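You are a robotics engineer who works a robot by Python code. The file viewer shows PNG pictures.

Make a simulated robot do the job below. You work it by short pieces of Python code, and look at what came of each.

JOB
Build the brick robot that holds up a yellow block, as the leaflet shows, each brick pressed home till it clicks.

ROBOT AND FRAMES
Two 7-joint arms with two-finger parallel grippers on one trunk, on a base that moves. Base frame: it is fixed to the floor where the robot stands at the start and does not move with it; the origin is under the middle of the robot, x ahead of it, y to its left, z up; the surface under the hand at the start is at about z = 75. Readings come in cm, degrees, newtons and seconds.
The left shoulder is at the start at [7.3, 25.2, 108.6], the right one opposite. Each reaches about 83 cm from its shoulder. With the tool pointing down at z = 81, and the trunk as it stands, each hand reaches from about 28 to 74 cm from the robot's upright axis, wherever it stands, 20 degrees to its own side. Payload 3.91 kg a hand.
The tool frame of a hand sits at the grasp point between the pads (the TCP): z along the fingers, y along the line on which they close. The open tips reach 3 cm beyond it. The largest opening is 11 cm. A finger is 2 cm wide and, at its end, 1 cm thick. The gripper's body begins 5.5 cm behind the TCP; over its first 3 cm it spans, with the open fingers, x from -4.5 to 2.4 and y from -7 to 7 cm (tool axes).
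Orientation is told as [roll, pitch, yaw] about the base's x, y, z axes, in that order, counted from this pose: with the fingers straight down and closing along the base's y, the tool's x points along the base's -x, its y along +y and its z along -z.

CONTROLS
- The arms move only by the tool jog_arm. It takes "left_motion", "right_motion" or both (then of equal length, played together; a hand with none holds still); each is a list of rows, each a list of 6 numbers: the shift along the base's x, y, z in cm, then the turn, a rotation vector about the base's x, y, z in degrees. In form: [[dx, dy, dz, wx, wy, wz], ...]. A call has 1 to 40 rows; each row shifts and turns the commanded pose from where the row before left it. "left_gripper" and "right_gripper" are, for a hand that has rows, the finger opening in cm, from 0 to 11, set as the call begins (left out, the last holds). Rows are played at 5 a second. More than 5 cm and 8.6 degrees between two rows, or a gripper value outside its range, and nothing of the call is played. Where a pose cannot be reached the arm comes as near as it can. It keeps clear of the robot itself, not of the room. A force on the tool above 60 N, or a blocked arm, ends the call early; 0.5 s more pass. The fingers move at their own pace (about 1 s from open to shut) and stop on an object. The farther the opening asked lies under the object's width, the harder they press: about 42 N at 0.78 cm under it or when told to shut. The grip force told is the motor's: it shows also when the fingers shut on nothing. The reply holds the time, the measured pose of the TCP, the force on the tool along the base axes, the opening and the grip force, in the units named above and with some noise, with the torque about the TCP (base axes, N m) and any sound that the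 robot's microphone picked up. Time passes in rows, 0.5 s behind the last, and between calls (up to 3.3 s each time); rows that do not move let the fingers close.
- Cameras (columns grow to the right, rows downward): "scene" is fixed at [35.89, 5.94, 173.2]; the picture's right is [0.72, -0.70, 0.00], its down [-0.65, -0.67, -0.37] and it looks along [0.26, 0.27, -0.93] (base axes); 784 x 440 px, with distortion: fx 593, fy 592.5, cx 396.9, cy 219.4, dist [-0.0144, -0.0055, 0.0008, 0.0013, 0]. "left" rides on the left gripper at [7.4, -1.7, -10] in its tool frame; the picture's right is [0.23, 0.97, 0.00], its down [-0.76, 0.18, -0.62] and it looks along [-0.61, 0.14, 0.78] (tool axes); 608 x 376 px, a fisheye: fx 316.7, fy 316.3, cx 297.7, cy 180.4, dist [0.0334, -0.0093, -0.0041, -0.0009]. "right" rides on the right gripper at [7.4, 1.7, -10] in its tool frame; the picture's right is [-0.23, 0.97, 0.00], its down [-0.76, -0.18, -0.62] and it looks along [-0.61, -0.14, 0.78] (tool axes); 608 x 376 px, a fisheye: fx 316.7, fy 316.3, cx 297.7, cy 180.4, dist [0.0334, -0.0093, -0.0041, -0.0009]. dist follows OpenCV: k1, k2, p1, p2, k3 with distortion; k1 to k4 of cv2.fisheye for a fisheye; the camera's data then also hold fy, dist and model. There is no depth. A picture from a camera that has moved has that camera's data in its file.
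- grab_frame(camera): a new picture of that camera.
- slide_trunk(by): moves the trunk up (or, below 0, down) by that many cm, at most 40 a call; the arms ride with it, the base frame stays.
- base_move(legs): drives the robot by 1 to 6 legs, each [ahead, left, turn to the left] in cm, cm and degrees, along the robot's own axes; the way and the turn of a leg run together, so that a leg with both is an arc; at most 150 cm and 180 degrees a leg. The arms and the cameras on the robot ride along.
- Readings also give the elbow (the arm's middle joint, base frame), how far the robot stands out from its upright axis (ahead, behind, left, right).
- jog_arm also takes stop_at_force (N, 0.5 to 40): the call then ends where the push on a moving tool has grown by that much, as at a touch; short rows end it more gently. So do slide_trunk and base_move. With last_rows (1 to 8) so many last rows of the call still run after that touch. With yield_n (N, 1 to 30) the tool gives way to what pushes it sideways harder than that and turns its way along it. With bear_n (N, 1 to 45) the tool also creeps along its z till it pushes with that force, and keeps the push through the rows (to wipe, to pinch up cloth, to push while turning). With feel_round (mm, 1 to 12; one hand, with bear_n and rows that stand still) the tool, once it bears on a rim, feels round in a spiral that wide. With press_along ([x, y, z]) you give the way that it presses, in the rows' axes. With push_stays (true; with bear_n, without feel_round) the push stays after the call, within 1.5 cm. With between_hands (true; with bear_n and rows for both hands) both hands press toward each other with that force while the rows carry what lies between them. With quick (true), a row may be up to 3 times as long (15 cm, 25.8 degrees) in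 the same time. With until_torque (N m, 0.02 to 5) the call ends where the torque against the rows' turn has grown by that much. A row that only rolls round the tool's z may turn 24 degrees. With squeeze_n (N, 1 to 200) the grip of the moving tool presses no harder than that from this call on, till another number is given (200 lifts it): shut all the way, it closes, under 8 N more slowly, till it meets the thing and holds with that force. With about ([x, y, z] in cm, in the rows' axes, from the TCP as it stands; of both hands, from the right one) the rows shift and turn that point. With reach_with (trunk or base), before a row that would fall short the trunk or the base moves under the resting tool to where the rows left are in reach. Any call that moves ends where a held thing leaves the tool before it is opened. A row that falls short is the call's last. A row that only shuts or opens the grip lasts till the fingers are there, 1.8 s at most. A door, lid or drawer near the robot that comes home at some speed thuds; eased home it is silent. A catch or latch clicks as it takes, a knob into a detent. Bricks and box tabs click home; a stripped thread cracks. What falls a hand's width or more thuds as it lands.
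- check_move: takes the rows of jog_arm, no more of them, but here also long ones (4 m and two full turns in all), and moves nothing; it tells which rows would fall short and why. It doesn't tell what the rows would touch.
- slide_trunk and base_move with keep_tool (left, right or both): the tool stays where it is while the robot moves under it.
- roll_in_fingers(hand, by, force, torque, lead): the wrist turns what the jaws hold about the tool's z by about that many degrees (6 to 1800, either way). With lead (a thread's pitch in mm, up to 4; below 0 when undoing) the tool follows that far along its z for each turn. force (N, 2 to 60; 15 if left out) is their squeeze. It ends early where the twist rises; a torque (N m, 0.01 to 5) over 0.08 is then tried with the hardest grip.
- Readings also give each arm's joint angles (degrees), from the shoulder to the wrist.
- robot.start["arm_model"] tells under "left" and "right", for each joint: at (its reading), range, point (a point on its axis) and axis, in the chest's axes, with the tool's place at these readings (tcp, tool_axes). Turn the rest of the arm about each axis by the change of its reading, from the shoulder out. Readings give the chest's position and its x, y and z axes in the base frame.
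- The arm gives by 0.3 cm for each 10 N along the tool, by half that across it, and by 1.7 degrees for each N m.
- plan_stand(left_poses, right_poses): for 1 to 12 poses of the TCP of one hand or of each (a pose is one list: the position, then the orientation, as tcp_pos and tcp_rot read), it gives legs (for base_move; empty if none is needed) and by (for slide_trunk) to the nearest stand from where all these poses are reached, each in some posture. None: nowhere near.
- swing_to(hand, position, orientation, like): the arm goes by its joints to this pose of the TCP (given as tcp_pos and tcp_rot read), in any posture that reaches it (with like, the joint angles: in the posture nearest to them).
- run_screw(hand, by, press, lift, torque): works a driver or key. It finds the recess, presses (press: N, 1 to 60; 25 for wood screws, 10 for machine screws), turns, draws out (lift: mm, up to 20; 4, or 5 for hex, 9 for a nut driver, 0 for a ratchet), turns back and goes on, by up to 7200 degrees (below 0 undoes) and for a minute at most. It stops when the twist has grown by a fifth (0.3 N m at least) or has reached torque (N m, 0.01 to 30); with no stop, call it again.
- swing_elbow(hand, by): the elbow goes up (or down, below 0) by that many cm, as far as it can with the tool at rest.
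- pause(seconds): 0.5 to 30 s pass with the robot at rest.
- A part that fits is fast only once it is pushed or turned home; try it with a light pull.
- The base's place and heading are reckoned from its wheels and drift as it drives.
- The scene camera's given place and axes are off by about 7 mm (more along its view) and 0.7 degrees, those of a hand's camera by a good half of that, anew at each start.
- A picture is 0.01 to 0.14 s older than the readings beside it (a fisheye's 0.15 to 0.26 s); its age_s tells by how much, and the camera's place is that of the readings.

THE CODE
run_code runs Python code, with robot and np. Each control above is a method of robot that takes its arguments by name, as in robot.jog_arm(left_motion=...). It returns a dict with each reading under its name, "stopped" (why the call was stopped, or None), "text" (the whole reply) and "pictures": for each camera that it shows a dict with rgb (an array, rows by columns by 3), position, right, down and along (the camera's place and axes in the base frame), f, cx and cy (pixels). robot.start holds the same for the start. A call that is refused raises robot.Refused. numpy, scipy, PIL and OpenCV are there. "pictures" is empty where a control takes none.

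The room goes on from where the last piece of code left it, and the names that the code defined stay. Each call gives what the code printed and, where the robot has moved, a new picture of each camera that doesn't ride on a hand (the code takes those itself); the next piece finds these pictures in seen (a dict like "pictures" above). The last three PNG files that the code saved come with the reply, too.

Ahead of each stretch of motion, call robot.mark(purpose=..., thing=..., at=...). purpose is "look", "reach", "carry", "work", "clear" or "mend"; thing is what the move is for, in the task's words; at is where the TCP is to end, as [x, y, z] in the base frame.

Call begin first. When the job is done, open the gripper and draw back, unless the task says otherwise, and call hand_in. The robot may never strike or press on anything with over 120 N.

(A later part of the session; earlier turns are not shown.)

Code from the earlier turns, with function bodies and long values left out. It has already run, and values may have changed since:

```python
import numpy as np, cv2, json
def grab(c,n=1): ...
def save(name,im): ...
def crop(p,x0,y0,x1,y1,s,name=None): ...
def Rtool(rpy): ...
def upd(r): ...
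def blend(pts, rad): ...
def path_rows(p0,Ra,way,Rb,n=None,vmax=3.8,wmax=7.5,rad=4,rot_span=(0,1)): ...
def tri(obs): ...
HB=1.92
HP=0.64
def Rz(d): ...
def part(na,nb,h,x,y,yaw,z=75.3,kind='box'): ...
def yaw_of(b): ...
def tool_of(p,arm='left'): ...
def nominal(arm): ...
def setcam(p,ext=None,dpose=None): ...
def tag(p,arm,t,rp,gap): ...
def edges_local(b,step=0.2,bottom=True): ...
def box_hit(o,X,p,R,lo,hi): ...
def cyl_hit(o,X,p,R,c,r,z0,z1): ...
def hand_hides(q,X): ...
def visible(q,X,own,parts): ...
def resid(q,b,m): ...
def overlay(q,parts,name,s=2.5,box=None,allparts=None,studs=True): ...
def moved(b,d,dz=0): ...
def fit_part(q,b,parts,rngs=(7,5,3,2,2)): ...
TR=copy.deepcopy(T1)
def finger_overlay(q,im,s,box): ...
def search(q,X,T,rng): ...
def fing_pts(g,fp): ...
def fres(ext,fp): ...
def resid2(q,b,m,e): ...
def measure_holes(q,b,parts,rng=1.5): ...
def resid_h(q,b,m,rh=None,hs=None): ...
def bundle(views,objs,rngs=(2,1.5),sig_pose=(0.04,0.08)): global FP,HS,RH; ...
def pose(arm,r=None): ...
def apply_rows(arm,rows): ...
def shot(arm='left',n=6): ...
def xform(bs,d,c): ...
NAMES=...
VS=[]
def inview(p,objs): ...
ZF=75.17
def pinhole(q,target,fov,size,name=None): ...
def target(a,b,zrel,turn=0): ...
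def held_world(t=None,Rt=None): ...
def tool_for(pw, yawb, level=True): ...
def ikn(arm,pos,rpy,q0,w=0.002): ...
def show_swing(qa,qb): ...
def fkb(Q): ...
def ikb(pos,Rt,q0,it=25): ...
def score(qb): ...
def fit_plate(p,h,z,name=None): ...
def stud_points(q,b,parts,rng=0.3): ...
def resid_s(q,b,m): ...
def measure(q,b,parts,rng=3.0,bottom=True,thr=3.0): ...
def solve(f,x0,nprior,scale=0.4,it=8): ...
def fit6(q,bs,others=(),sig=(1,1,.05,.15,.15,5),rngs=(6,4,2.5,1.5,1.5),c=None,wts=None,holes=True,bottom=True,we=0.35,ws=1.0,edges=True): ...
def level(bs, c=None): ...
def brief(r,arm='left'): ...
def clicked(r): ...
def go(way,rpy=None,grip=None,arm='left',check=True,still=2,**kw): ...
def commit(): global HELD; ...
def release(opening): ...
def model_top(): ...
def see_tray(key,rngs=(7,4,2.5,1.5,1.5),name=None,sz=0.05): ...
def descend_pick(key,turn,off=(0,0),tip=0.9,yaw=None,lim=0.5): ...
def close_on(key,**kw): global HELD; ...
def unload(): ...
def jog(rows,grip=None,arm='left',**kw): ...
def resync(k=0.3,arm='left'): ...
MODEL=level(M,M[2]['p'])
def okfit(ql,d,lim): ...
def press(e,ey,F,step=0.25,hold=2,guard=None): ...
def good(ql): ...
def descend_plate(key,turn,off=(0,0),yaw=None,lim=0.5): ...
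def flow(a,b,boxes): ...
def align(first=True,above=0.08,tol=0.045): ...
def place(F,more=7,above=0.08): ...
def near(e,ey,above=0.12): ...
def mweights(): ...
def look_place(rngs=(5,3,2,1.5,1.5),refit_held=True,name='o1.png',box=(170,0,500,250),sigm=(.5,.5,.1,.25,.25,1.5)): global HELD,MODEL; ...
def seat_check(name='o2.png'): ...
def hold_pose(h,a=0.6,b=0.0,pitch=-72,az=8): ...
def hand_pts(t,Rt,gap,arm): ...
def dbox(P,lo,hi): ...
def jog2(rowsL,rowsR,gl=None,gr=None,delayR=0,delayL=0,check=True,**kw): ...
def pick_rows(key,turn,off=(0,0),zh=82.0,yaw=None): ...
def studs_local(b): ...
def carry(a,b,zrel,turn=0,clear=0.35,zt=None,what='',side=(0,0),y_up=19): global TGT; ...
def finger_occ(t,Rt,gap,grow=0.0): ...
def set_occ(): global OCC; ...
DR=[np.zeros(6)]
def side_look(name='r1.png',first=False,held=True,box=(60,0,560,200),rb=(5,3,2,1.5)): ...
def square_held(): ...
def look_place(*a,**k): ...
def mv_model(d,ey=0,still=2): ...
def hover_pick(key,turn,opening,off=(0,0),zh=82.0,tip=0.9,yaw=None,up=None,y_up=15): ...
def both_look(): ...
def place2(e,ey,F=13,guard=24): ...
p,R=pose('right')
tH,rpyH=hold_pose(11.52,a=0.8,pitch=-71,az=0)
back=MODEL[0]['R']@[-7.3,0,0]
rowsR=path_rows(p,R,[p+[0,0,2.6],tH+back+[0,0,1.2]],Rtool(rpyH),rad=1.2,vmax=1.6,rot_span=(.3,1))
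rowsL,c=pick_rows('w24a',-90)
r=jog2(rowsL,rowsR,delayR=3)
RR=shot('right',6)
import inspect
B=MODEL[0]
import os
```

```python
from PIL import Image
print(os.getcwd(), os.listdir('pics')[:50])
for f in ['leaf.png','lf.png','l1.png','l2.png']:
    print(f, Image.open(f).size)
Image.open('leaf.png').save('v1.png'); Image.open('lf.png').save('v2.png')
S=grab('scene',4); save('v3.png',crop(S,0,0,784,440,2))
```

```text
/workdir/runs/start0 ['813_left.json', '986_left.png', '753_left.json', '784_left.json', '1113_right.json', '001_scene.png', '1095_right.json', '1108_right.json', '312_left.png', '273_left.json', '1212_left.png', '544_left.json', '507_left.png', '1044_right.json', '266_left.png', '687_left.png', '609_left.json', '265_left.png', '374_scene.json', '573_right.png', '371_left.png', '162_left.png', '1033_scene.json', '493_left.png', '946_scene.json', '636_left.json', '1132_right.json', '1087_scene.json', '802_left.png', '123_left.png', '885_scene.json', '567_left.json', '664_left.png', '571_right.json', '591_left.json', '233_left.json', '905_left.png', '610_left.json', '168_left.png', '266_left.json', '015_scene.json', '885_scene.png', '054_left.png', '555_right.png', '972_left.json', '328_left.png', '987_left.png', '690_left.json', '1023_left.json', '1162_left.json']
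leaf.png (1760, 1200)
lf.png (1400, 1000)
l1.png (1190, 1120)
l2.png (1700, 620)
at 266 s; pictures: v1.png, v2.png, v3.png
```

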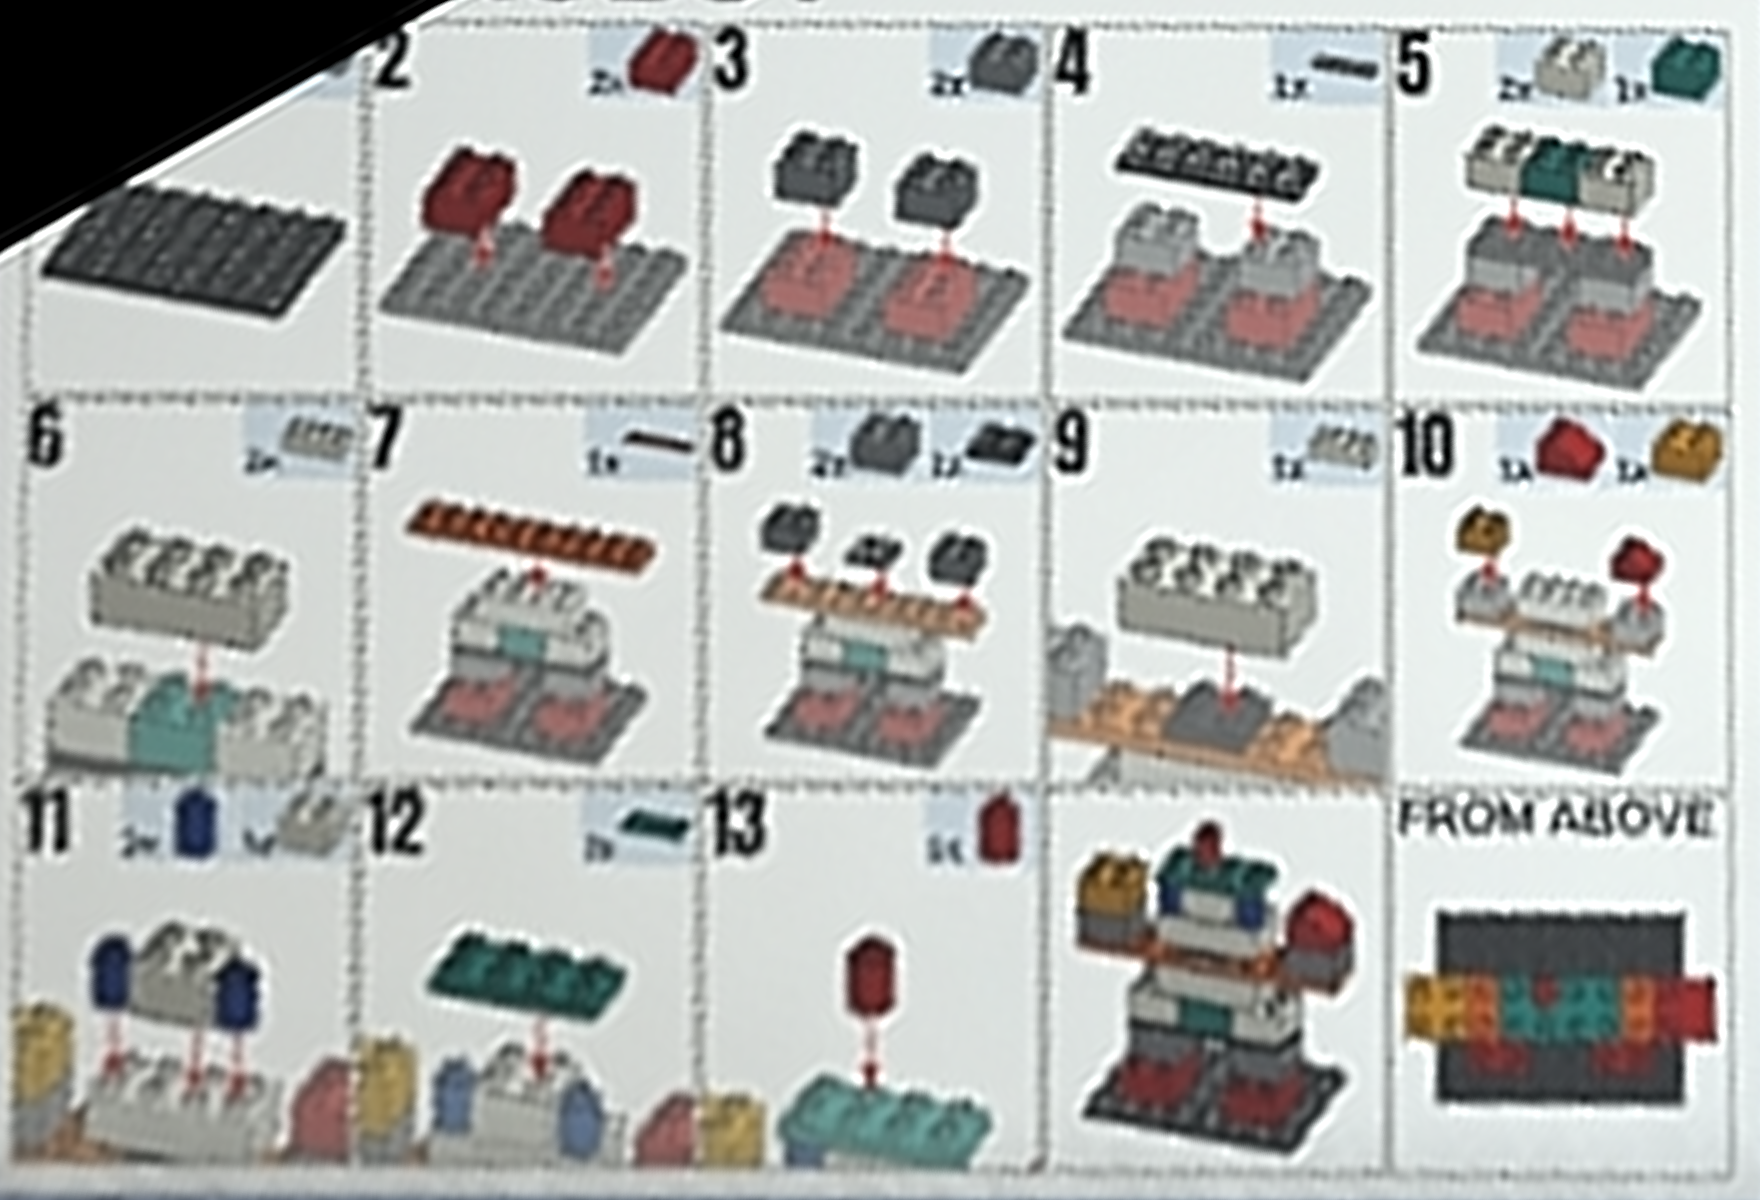

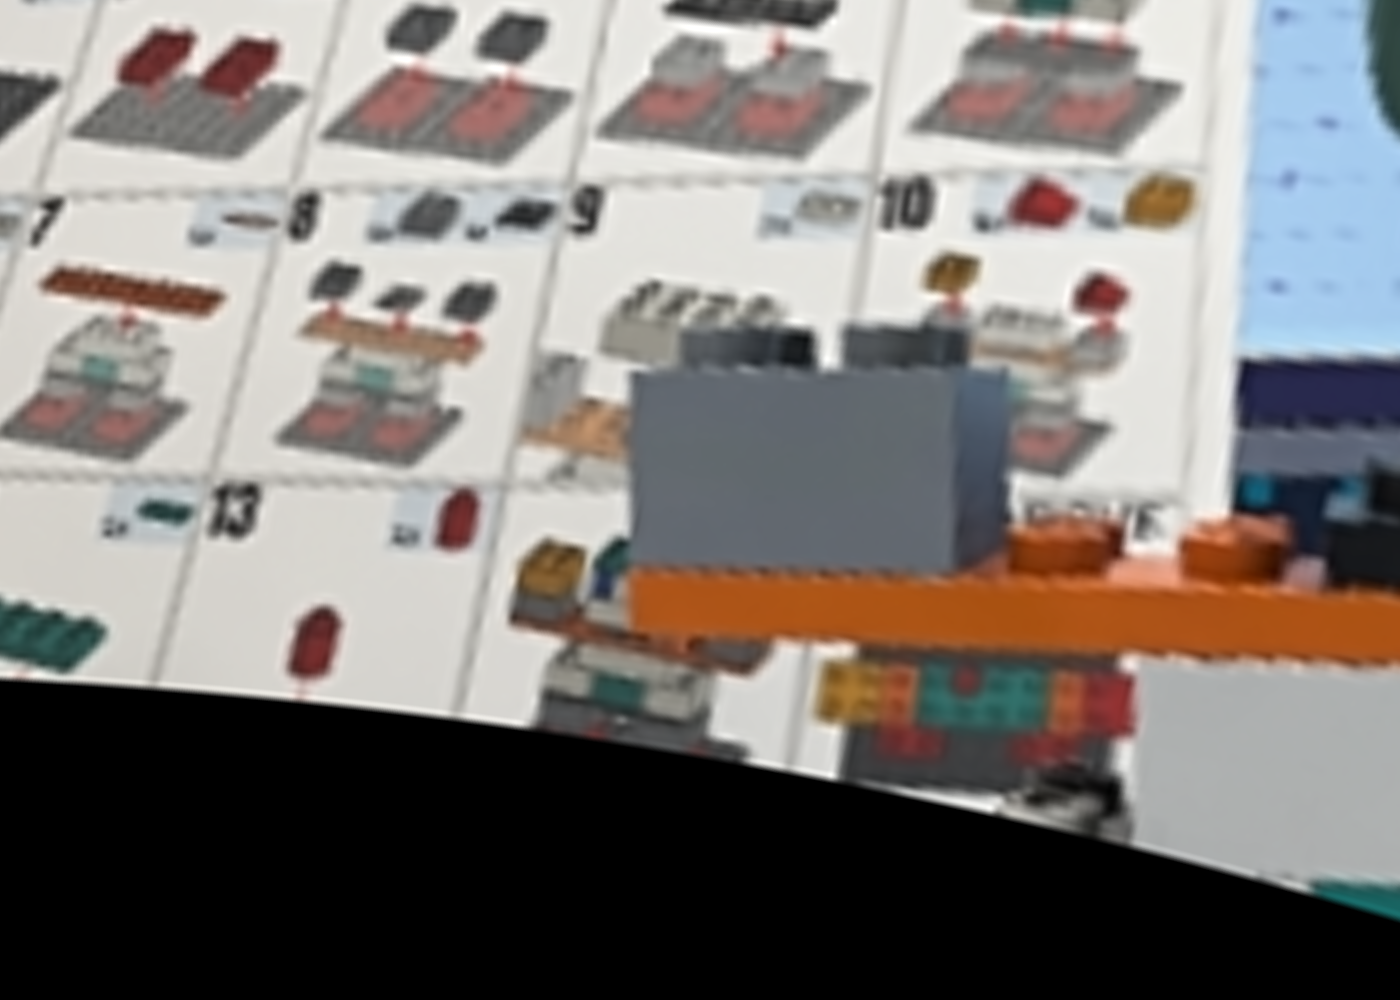

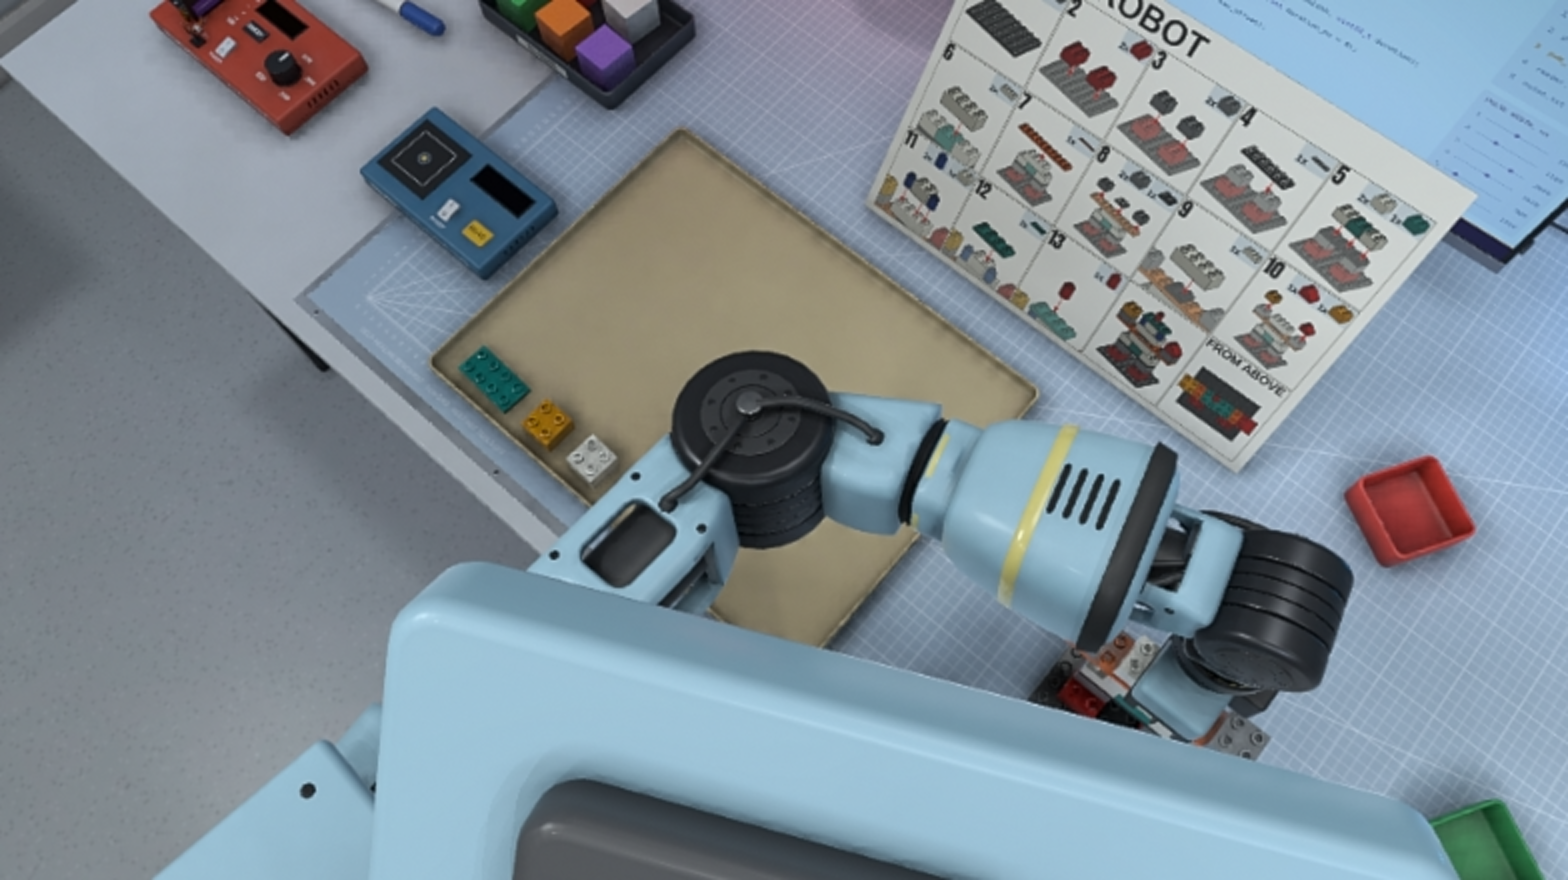

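```python
from scipy.spatial import cKDTree
tH,rpyH=hold_pose(11.52,a=0.8,pitch=-71,az=0); print(tH,rpyH)
PR=hand_pts(tH,Rtool(rpyH),0.55,'right')
for b_ in (-6.4,6.4):
    pw,_=target(0,b_,10.88)
    for gap,dz in ((3.2,-0.0),(4.4,0),(4.4,2)):
        PL=hand_pts(pw+[0,0,3.85+dz],Rtool([0,0,-86]),gap,'left')
        d,i=cKDTree(PR).query(PL); k=d.argmin(); print(b_,gap,dz,d.min().round(2),PL[k].round(1),PR[i[k]].round(1))
pR,RR_=pose('right')
rowsR=np.vstack([path_rows(pR,RR_,[[pR[0]+2.5,pR[1]+0.2,tH[2]+1.5],tH+[0,0,1.3],tH+[0,0,0.5]],Rtool(rpyH),vmax=1.3,rad=1.0),np.zeros((2,6))])
print(len(rowsR), robot.check_move(right_motion=rowsR.tolist())['text'])
rowsL,c=pick_rows('slope',-90,off=(0,0.15)); print(len(rowsL)); print((pose('left')[0]+np.cumsum(rowsL[:,:3],0)).round(1))
```

```text
[63.41518035 -2.48473512 89.42105826] [0, -71, np.float64(4.176671448001322)]
-6.4 3.2 -0.0 1.98 [58.7 -9.2 95.7] [58.1 -9.9 94. ]
-6.4 4.4 0 1.98 [58.7 -9.2 95.7] [58.1 -9.9 94. ]
-6.4 4.4 2 2.52 [ 61.9 -10.   94.3] [59.5 -9.8 93.5]
6.4 3.2 -0.0 1.97 [57.8  3.5 95.7] [57.1  4.1 94. ]
6.4 4.4 0 1.97 [57.8  3.5 95.7] [57.1  4.1 94. ]
6.4 4.4 2 2.53 [61.   2.8 94.3] [58.6  2.2 93.5]
11 every row is in reach
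18
[[65.3 -2.2 88.9]
 [65.3 -2.2 91.1]
 [65.1  0.4 93. ]
 [64.9  4.2 93. ]
 [64.6  7.9 93. ]
 [64.4 11.7 93. ]
 [63.9 15.4 92.7]
 [62.6 18.8 91.8]
 [61.2 22.2 90.7]
 [59.8 25.5 89.7]
 [58.4 28.8 88.6]
 [57.  32.2 87.6]
 [55.6 35.5 86.5]
 [54.4 38.4 84.8]
 [54.2 38.7 82.7]
 [54.2 38.7 82. ]
 [54.2 38.7 82. ]
 [54.2 38.7 82. ]]
at 266 s; pictures: scene
```

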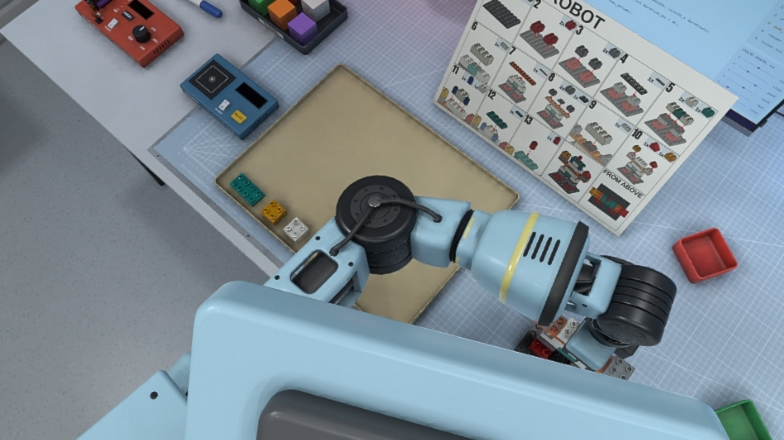

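```python
unload(); r=release(4.3)
assert r['left_grip_force']<3 and r['left_finger_gap']>4.0
rowsL,c=pick_rows('slope',-90,off=(0,0.15))
robot.mark(purpose='reach',thing='red slope brick (left hand); top of the model, to steady it (right hand)',at=[round(c[0],1),round(c[1],1),round(ZF+3.9,1)])
r=jog2(rowsL,rowsR,delayR=max(7,len(rowsL)-len(rowsR)))
resync(); 
RR=shot('right',4); save('r1.png',crop(RR,60,0,560,300,3)[::-1,::-1])
p,b,d,ql=see_tray('slope',name='o1.png')
```

```text
t=266.4 stop= pos=[65.33, -2.15, 88.96] (cmd [65.28 -2.24 89.02]) rot=[-0.2, -0.1, -85.8] F=[0.6, 0.2, 0.0] T=[0.03, -0.04, 0.0] gap=3.03 grip=41.6 
t=267.0 stop= pos=[65.33, -2.14, 88.97] (cmd [65.28 -2.24 89.02]) rot=[-0.1, -0.1, -85.8] F=[0.2, -0.2, 0.4] T=[0.01, 0.0, -0.01] gap=4.35 grip=0.1 {'left_mean force': [-0.12, 0.07, 0.08]}
t=270.9 stop= pos=[54.34, 38.94, 82.1] (cmd [54.22 38.74 82.  ]) rot=[-0.2, 0.1, -84.4] F=[-0.1, 0.5, -0.5] T=[-0.01, 0.02, 0.02] gap=4.35 grip=0.0 {'left_mean force': [0.19, 0.16, 0.04]}
t=270.9 stop= pos=[63.44, -2.57, 89.85] (cmd [63.42 -2.48 89.92]) rot=[-0.3, -71.2, 4.3] F=[-0.8, 0.5, -0.4] T=[-0.01, 0.0, 0.0] gap=0.55 grip=0.1 {'left_mean force': [0.19, 0.16, 0.04]}
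 see slope [54.26 38.42 75.17] 5.5 d [ 0.03 -0.17  0.   -0.   -0.   -0.04] {'rms': 0.25, 'n': 79, 'ns': 2, 'srms': 0.37, 'sd': array([0.013, 0.025, 0.045, 0.05 , 0.05 , 0.593]), 'inl': 0.95}
at 271 s; pictures: scene, r1.png, o1.png
```

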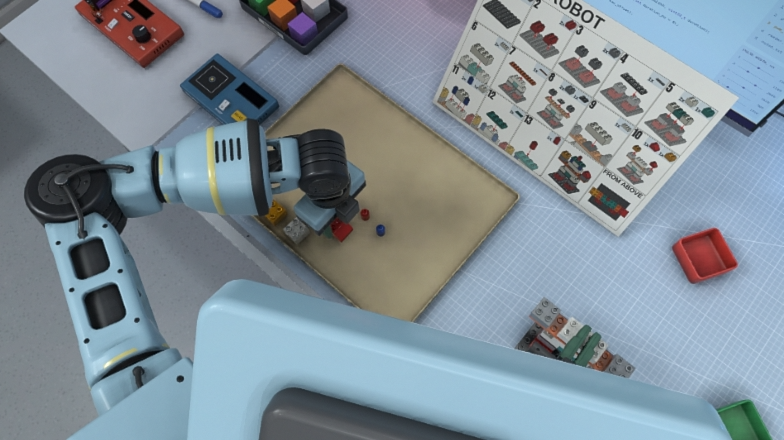

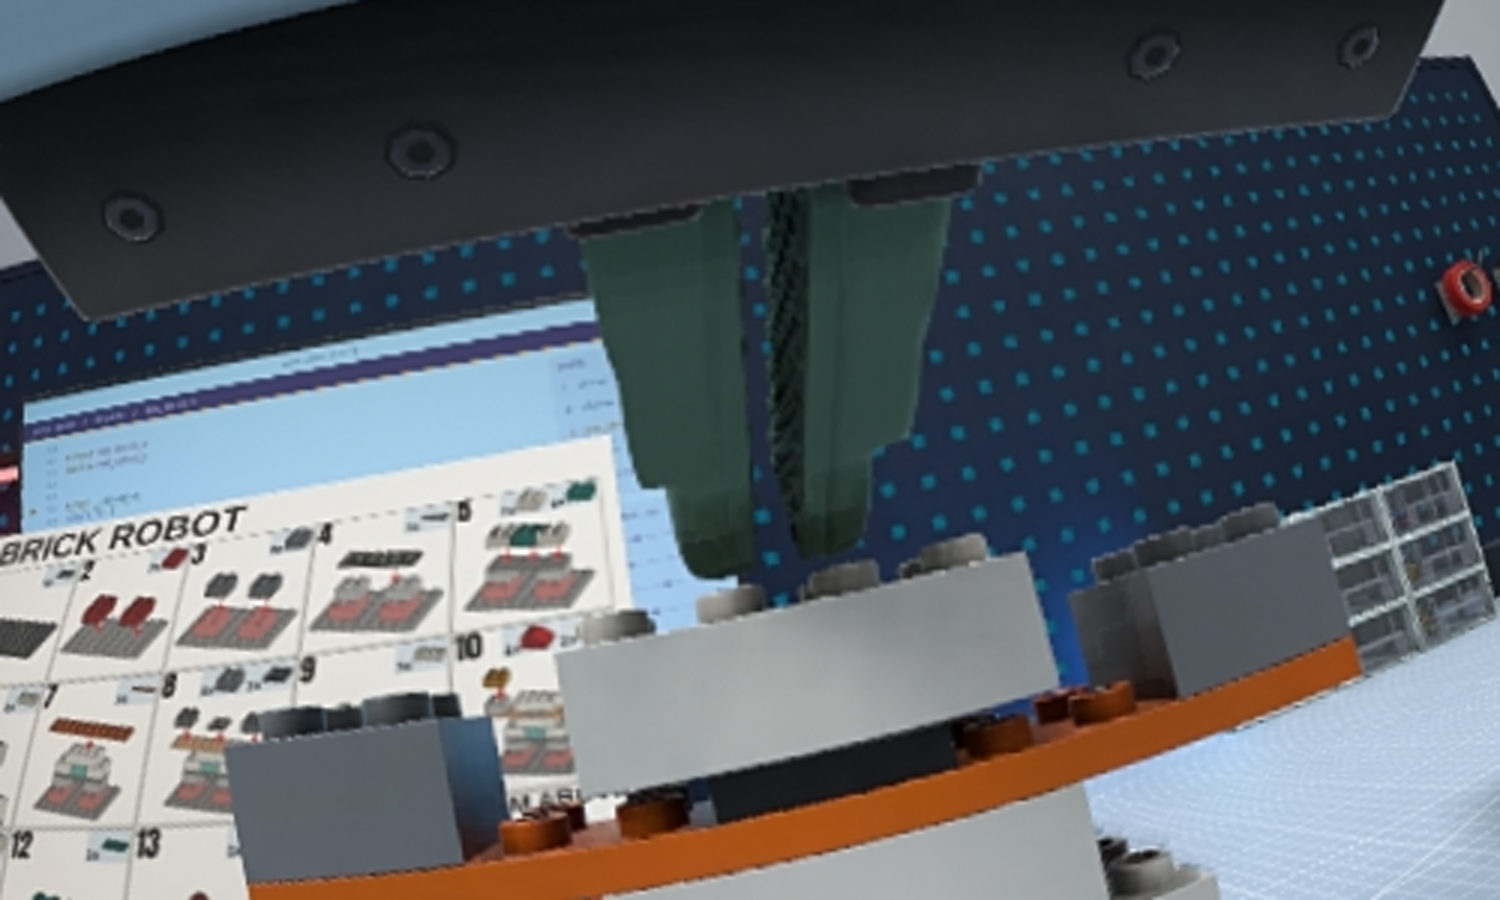

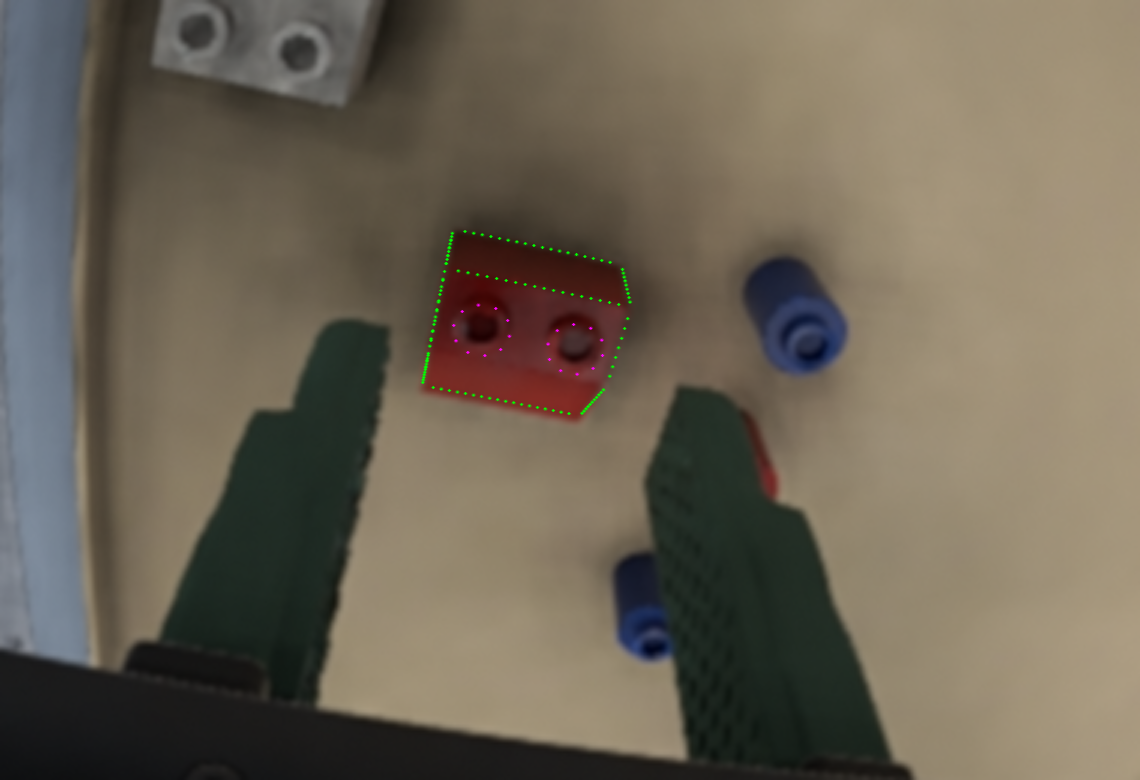

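```python
descend_pick('slope',-90,off=(0,0.15)); close_on('slope')
robot.mark(purpose='work',thing='hold the model down while its arms are pressed',at=tH.round(1).tolist())
r=jog([[0]*6]*10,arm='right',bear_n=15,press_along=[0,0,-1],push_stays=True); print(r['text'][:400]); set_occ()
print(HELD['R'].round(2))
```

```text
see slope [54.26 38.42 75.17] 5.5 d [ 0.03 -0.17  0.   -0.   -0.    0.01] {'rms': 0.34, 'n': 80, 'ns': 2, 'srms': 0.37, 'sd': array([0.013, 0.025, 0.045, 0.05 , 0.05 , 0.595]), 'inl': 0.94}
t=272.7 stop= pos=[54.12, 38.6, 78.92] (cmd [54.25 38.57 79.07]) rot=[-0.2, 0.1, -84.4] F=[0.0, -0.3, -0.5] T=[0.04, 0.0, 0.02] gap=4.35 grip=0.1 
 see slope [54.34 38.62 75.23] 5.9 d [ 0.08  0.19  0.06 -0.   -0.    0.42] {'rms': 0.48, 'n': 71, 'ns': 2, 'srms': 0.54, 'sd': array([0.017, 0.037, 0.064, 0.05 , 0.05 , 0.702]), 'inl': 0.83}
t=273.3 stop= pos=[54.11, 38.61, 78.93] (cmd [54.25 38.57 79.07]) rot=[-0.2, 0.1, -84.4] F=[0.7, 0.2, 0.0] T=[-0.01, -0.01, 0.0] gap=2.99 grip=41.3 {'left_mean force': [0.28, -0.03, 0.38]}
 held [-0.033 -0.015  3.83 ] d [-0.01 -0.07  0.01  0.02 -0.06 -0.35] {'rms': 0.25, 'n': 44, 'ns': 2, 'srms': 0.1, 'sd': array([0.023, 0.036, 0.062, 0.288, 0.285, 0.653]), 'inl': 0.94}
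t=275.5 stop= pos=[63.31, -2.43, 89.46] (cmd [63.31 -2.43 89.46]) rot=[0.2, -72.6, 3.7] F=[-1.0, -0.8, 15.5] T=[0.03, -0.38, -0.01] gap=0.55 grip=0.2 {'left_mean force': [0.04, -0.05, -0.16], 'right_still pressing with': 15}
time: 275.5
left_tcp_pos: [54.2, 38.66, 79.03]
left_tcp_rot: [-0.2, 0.1, -84.4]
left_ft_force: [-0.5, -0.2, -0.2]
left_mean force: [0.04, -0.05, -0.16]
left_torque: [0.0, 0.01, -0.03]
left_finger_gap: 2.99
left_grip_force: 42.3
left_joint angles: [94.8, 78.6, -78.7, 114.8, 79.3, -79.2, -47.5]
left_elbow: [28.44, 54.32, 104.53]
right_tcp_pos: [63.31, -2.43, 89.46]
right_tcp_rot: [0.2, -72.6, 3.7]
r
[[-0.01  1.   -0.  ]
 [ 1.    0.01 -0.  ]
 [-0.   -0.   -1.  ]]
at 276 s; pictures: scene, o1.png, o2.png
```

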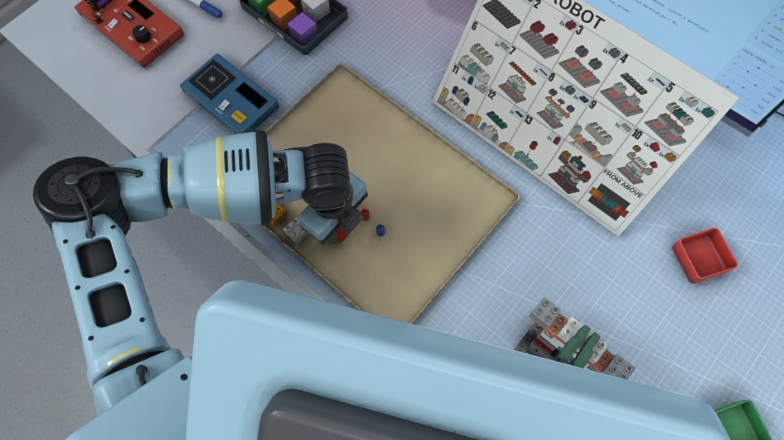

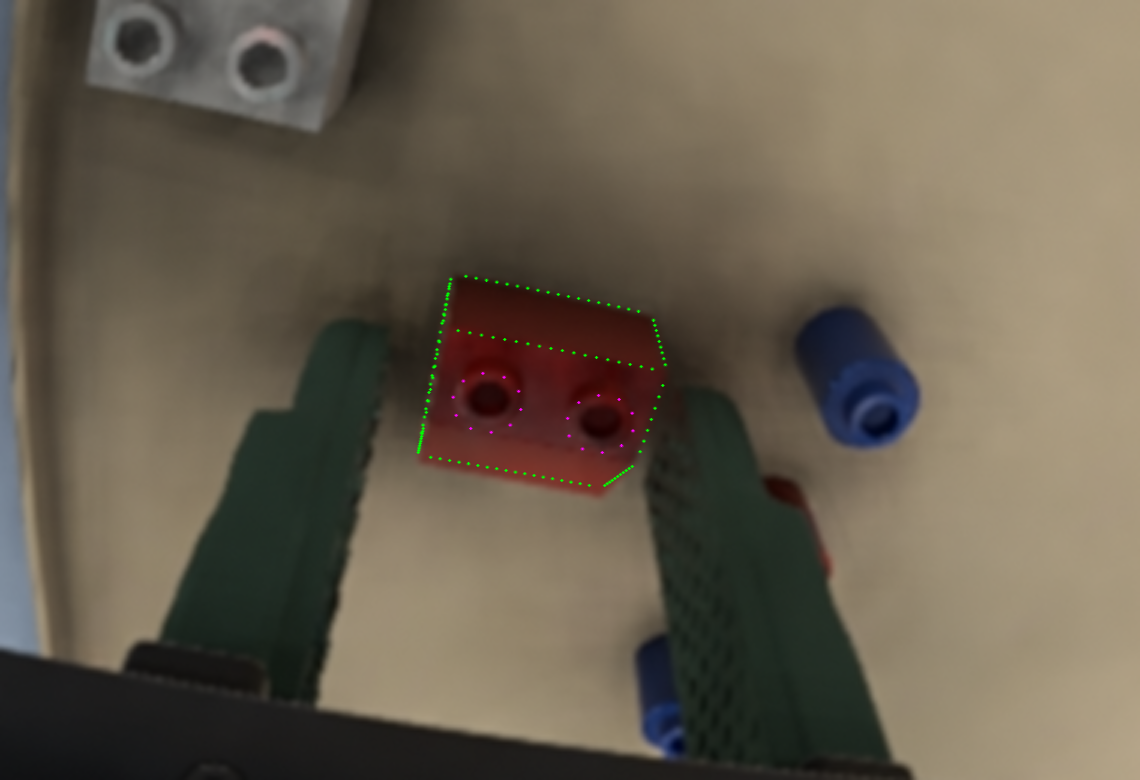

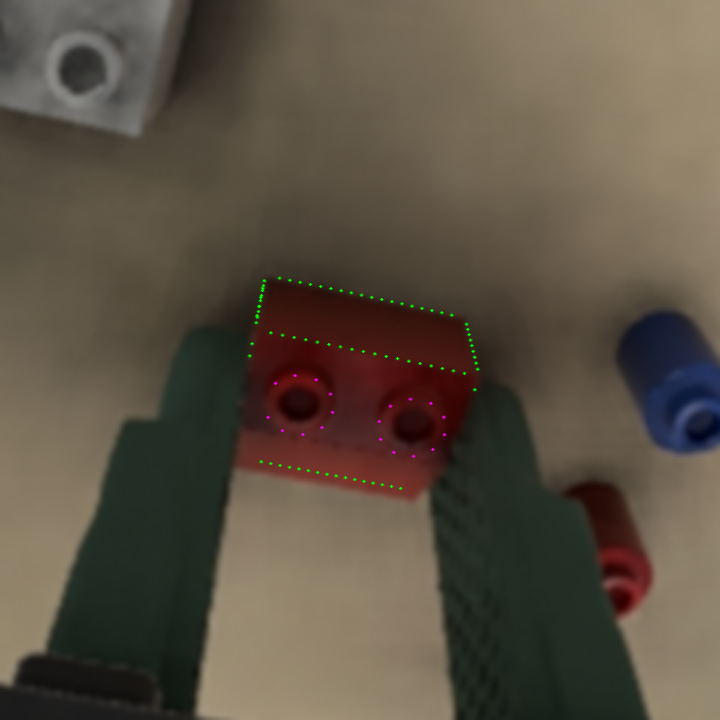

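```python
p=shot(n=8); q=setcam(p)
for lip in (0.2,0.35,0.5,0.64,0.8):
    hb=held_world(); hb['lip']=lip
    (h2,),dh,qh=fit6(q,[hb],[],sig=(.2,.2,.03,.2,.2,.5),rngs=(4,3,2,1.5,1.5))
    print(lip,(q['Rt'].T@(h2['p']-q['tcp'])).round(3),qh)
for v in VS[-1:]:
    qv=setcam(v)
    for lip in (0.2,0.35,0.5,0.64,0.8):
        b=dict(HELD); b['lip']=lip; b['p']=np.array([54.26,38.42,75.17]); b['R']=Rz(5.5)
        (h2,),dh,qh=fit6(qv,[b],[],sig=(1,1,.05,.05,.05,3),rngs=(4,3,2,1.5,1.5)); print('hover',lip,h2['p'].round(3),round(yaw_of(h2),2),qh)
```

```text
0.2 [-0.03  -0.011  3.83 ] {'rms': 0.25, 'n': 44, 'ns': 2, 'srms': 0.07, 'sd': array([0.016, 0.021, 0.029, 0.196, 0.195, 0.429]), 'inl': 0.96}
0.35 [-0.03  -0.011  3.83 ] {'rms': 0.25, 'n': 44, 'ns': 2, 'srms': 0.07, 'sd': array([0.016, 0.021, 0.029, 0.196, 0.195, 0.429]), 'inl': 0.96}
0.5 [-0.034 -0.011  3.827] {'rms': 0.66, 'n': 50, 'ns': 2, 'srms': 0.08, 'sd': array([0.016, 0.021, 0.029, 0.194, 0.195, 0.431]), 'inl': 0.85}
0.64 [-0.036 -0.01   3.826] {'rms': 0.27, 'n': 55, 'ns': 2, 'srms': 0.12, 'sd': array([0.016, 0.021, 0.028, 0.183, 0.194, 0.426]), 'inl': 0.97}
0.8 [-0.022 -0.011  3.835] {'rms': 0.53, 'n': 53, 'ns': 2, 'srms': 0.12, 'sd': array([0.016, 0.021, 0.029, 0.192, 0.195, 0.432]), 'inl': 0.81}
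hover 0.2 [54.261 38.424 75.171] 5.52 {'rms': 0.33, 'n': 79, 'ns': 2, 'srms': 0.4, 'sd': array([0.012, 0.025, 0.045, 0.05 , 0.05 , 0.582]), 'inl': 0.94}
hover 0.35 [54.26  38.424 75.171] 5.5 {'rms': 0.25, 'n': 79, 'ns': 2, 'srms': 0.4, 'sd': array([0.013, 0.025, 0.045, 0.05 , 0.05 , 0.587]), 'inl': 0.95}
hover 0.5 [54.259 38.402 75.18 ] 5.34 {'rms': 0.35, 'n': 91, 'ns': 2, 'srms': 0.34, 'sd': array([0.012, 0.027, 0.044, 0.05 , 0.05 , 0.563]), 'inl': 0.88}
hover 0.64 [54.253 38.42  75.154] 5.27 {'rms': 0.19, 'n': 92, 'ns': 2, 'srms': 0.34, 'sd': array([0.012, 0.025, 0.043, 0.05 , 0.05 , 0.53 ]), 'inl': 0.99}
hover 0.8 [54.246 38.445 75.128] 5.05 {'rms': 0.41, 'n': 90, 'ns': 2, 'srms': 0.73, 'sd': array([0.013, 0.027, 0.044, 0.05 , 0.05 , 0.61 ]), 'inl': 0.82}
at 276 s; pictures: none, as the robot has not moved
```

```python
HELD['lip']=0.64; HELD['p']=np.array([-0.036,-0.01,3.826]); square_held()
r=carry(0,-6.4,10.88,turn=0,zt=96.5,what=' onto the grey brick at the right'); brief(r,'right'); set_occ()
e,ey,ql,P=look_place(rngs=(7,5,3,2,1.5,1.5),sigm=(.5,.5,.2,.25,.25,1.5))
rel=side_look(first=True)
```

```text
t=280.6 stop= pos=[65.77, -8.56, 90.85] (cmd [65.74 -8.7  90.98]) rot=[0.0, -0.2, -85.9] F=[0.1, -0.6, -0.2] T=[0.01, -0.03, -0.02] gap=2.99 grip=42.1 {'left_mean force': [-0.2, -0.19, -0.31], 'right_still pressing with': 15}
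t=280.6 stop= pos=[63.33, -2.42, 89.46] (cmd [63.31 -2.43 89.46]) rot=[0.2, -72.6, 3.7] F=[-0.3, 0.2, 13.8] T=[0.04, -0.37, -0.01] gap=0.55 grip=0.1 {'left_mean force': [-0.2, -0.19, -0.31], 'right_still pressing with': 15}
 model d [ 0.16 -0.11 -0.04  0.04  0.09 -0.48] {'rms': 0.32, 'n': 124, 'ns': 1, 'srms': 0.64, 'sd': array([0.023, 0.03 , 0.092, 0.207, 0.202, 0.383]), 'inl': 0.91}
 held [-0.044 -0.002  3.827] d [ 0.01 -0.01 -0.   -0.02 -0.02 -0.09] {'rms': 0.25, 'n': 54, 'ns': 2, 'srms': 0.76, 'sd': array([0.016, 0.019, 0.024, 0.145, 0.148, 0.369]), 'inl': 0.95}
 to go [ 0.152 -0.106 -0.828] yaw -0.4 | plate [65.48 -2.46 74.81] 3.69
 side: brick vs seat [-0.129  0.103  0.777] dh [ 0.02 -0.01 -0.05 -0.19  0.   -0.06] {'rms': 0.36, 'n': 68, 'ns': 0, 'srms': 0, 'sd': array([0.028, 0.013, 0.009, 0.231, 0.096, 0.094]), 'inl': 0.91}
 side: model [-0.22  0.51  0.04  0.02 -0.07  0.37] {'rms': 0.31, 'n': 431, 'ns': 0, 'srms': 0, 'sd': array([0.007, 0.004, 0.002, 0.022, 0.133, 0.083]), 'inl': 0.94}
at 281 s; pictures: scene, o1.png, r1.png
```

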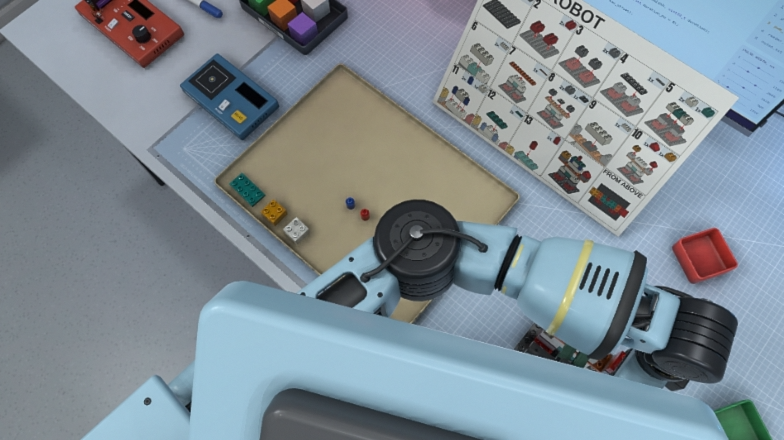

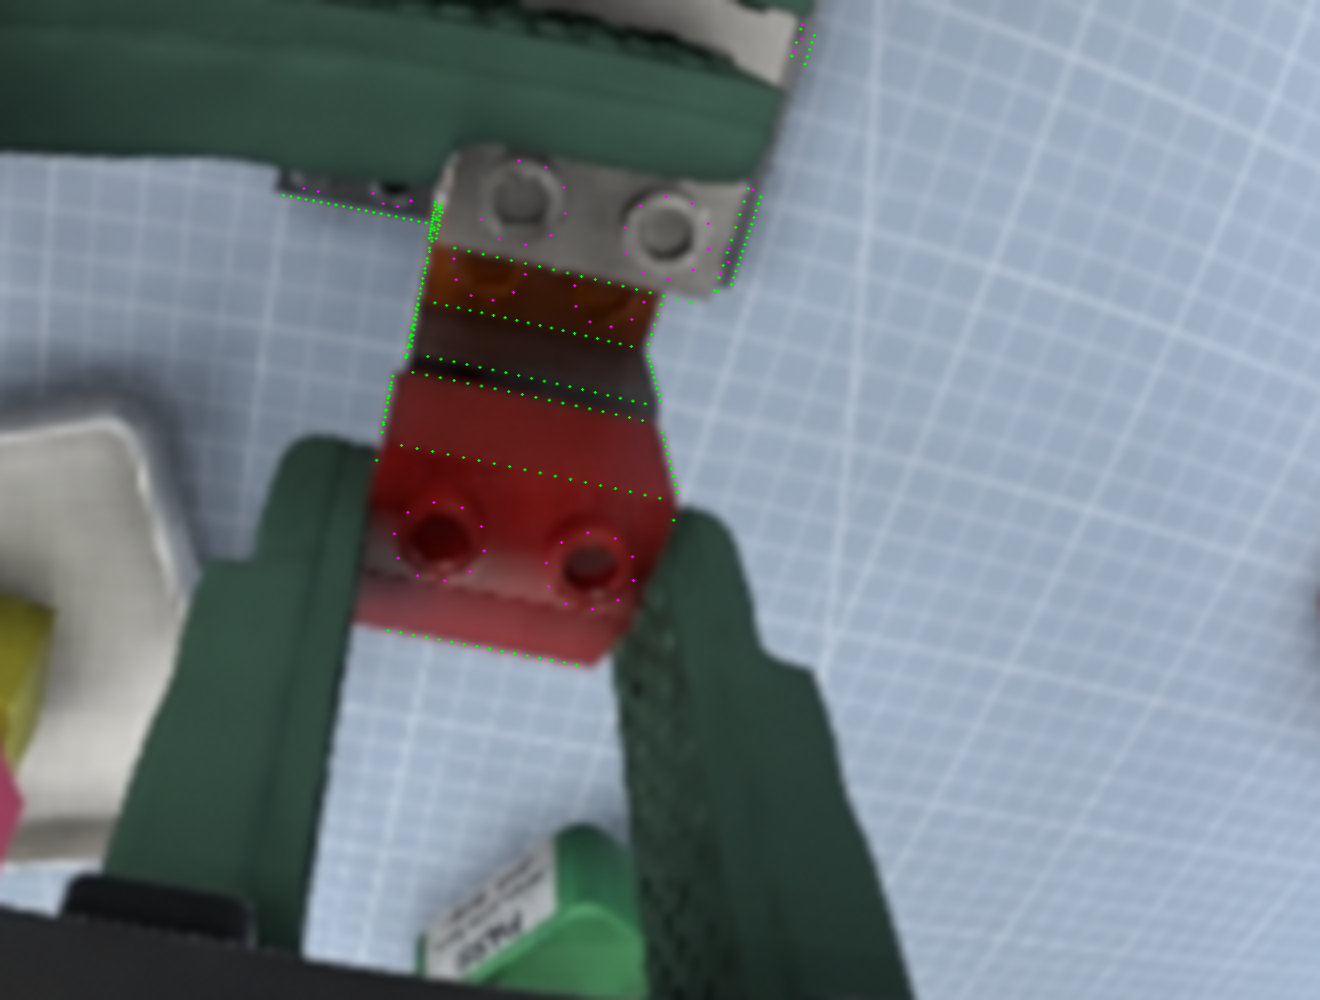

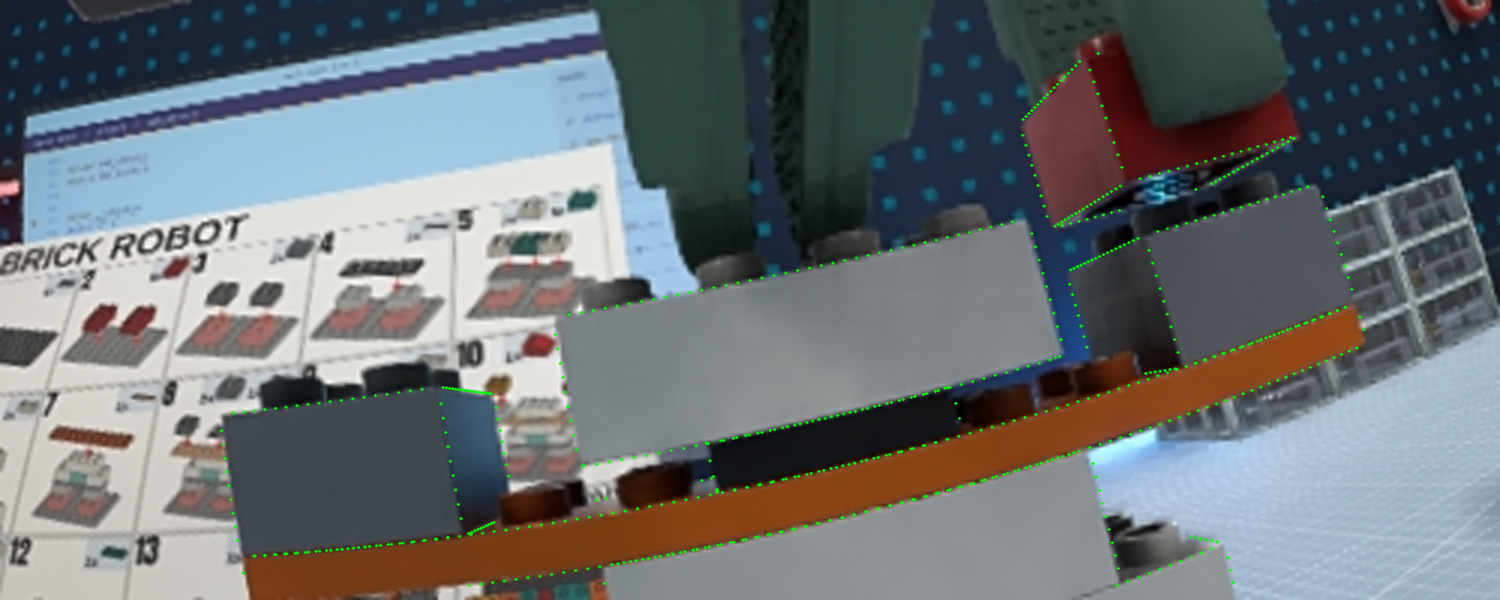

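```python
place2(e,ey,F=13)
```

```text
t=281.5 stop= pos=[65.84, -8.83, 90.53] (cmd [65.89 -8.8  90.67]) rot=[0.0, -0.2, -85.9] F=[0.1, 0.1, -0.6] T=[0.01, 0.02, 0.04] gap=2.99 grip=41.9 {'left_mean force': [0.19, 0.17, -0.07], 'right_still pressing with': 15}
 model d [-0.05  0.    0.02  0.07  0.05  0.22] {'rms': 0.21, 'n': 124, 'ns': 1, 'srms': 0.64, 'sd': array([0.021, 0.023, 0.069, 0.203, 0.2  , 0.351]), 'inl': 0.95}
 held [-0.032 -0.032  3.82 ] d [-0.03  0.01  0.01 -0.03 -0.    0.01] {'rms': 0.29, 'n': 52, 'ns': 2, 'srms': 0.48, 'sd': array([0.016, 0.018, 0.024, 0.143, 0.148, 0.364]), 'inl': 0.96}
 to go [-0.016 -0.008 -0.5  ] yaw -0.28 | plate [65.41 -2.46 74.83] 3.91
 side: brick vs seat [ 0.025 -0.     0.392] dh [ 0.01 -0.01 -0.11  0.02 -0.   -0.05] {'rms': 0.34, 'n': 60, 'ns': 0, 'srms': 0, 'sd': array([0.028, 0.013, 0.009, 0.231, 0.096, 0.093]), 'inl': 0.95}
 side: model [-0.15  0.52  0.01  0.05  0.01  0.15] {'rms': 0.32, 'n': 430, 'ns': 0, 'srms': 0, 'sd': array([0.007, 0.005, 0.002, 0.022, 0.132, 0.087]), 'inl': 0.94}
 combined [ 0.03  -0.028  0.392] left alone b -0.055
t=283.7 stop= pos=[65.84, -8.81, 90.12] (cmd [65.87 -8.79 89.61]) rot=[0.0, -0.2, -85.9] F=[-2.4, 0.8, 12.2] T=[0.09, 0.1, 0.02] gap=2.99 grip=42.2 {'left_mean force': [-1.83, 0.6, 12.36], 'right_still pressing with': 15, 'heard': 'click'}
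t=283.7 stop= pos=[63.27, -2.41, 89.44] (cmd [63.31 -2.43 89.46]) rot=[0.3, -72.6, 3.8] F=[0.6, -0.5, 15.8] T=[0.01, -0.4, -0.02] gap=0.55 grip=0.1 {'left_mean force': [-1.83, 0.6, 12.36], 'right_still pressing with': 15, 'heard': 'click'}
 seat [-0.005 -0.007  0.02 ] if home [-0.002 -0.019  0.   ] if on studs [-0.063  0.256  0.45 ] slip [ 0.02 -0.01 -0.   -0.08 -0.05 -0.26] | model [-0.   -0.01 -0.07  0.04  0.05  0.06] 102 1 0.93
CLICK
at 284 s; pictures: scene, o1.png, o2.png, r1.png
```

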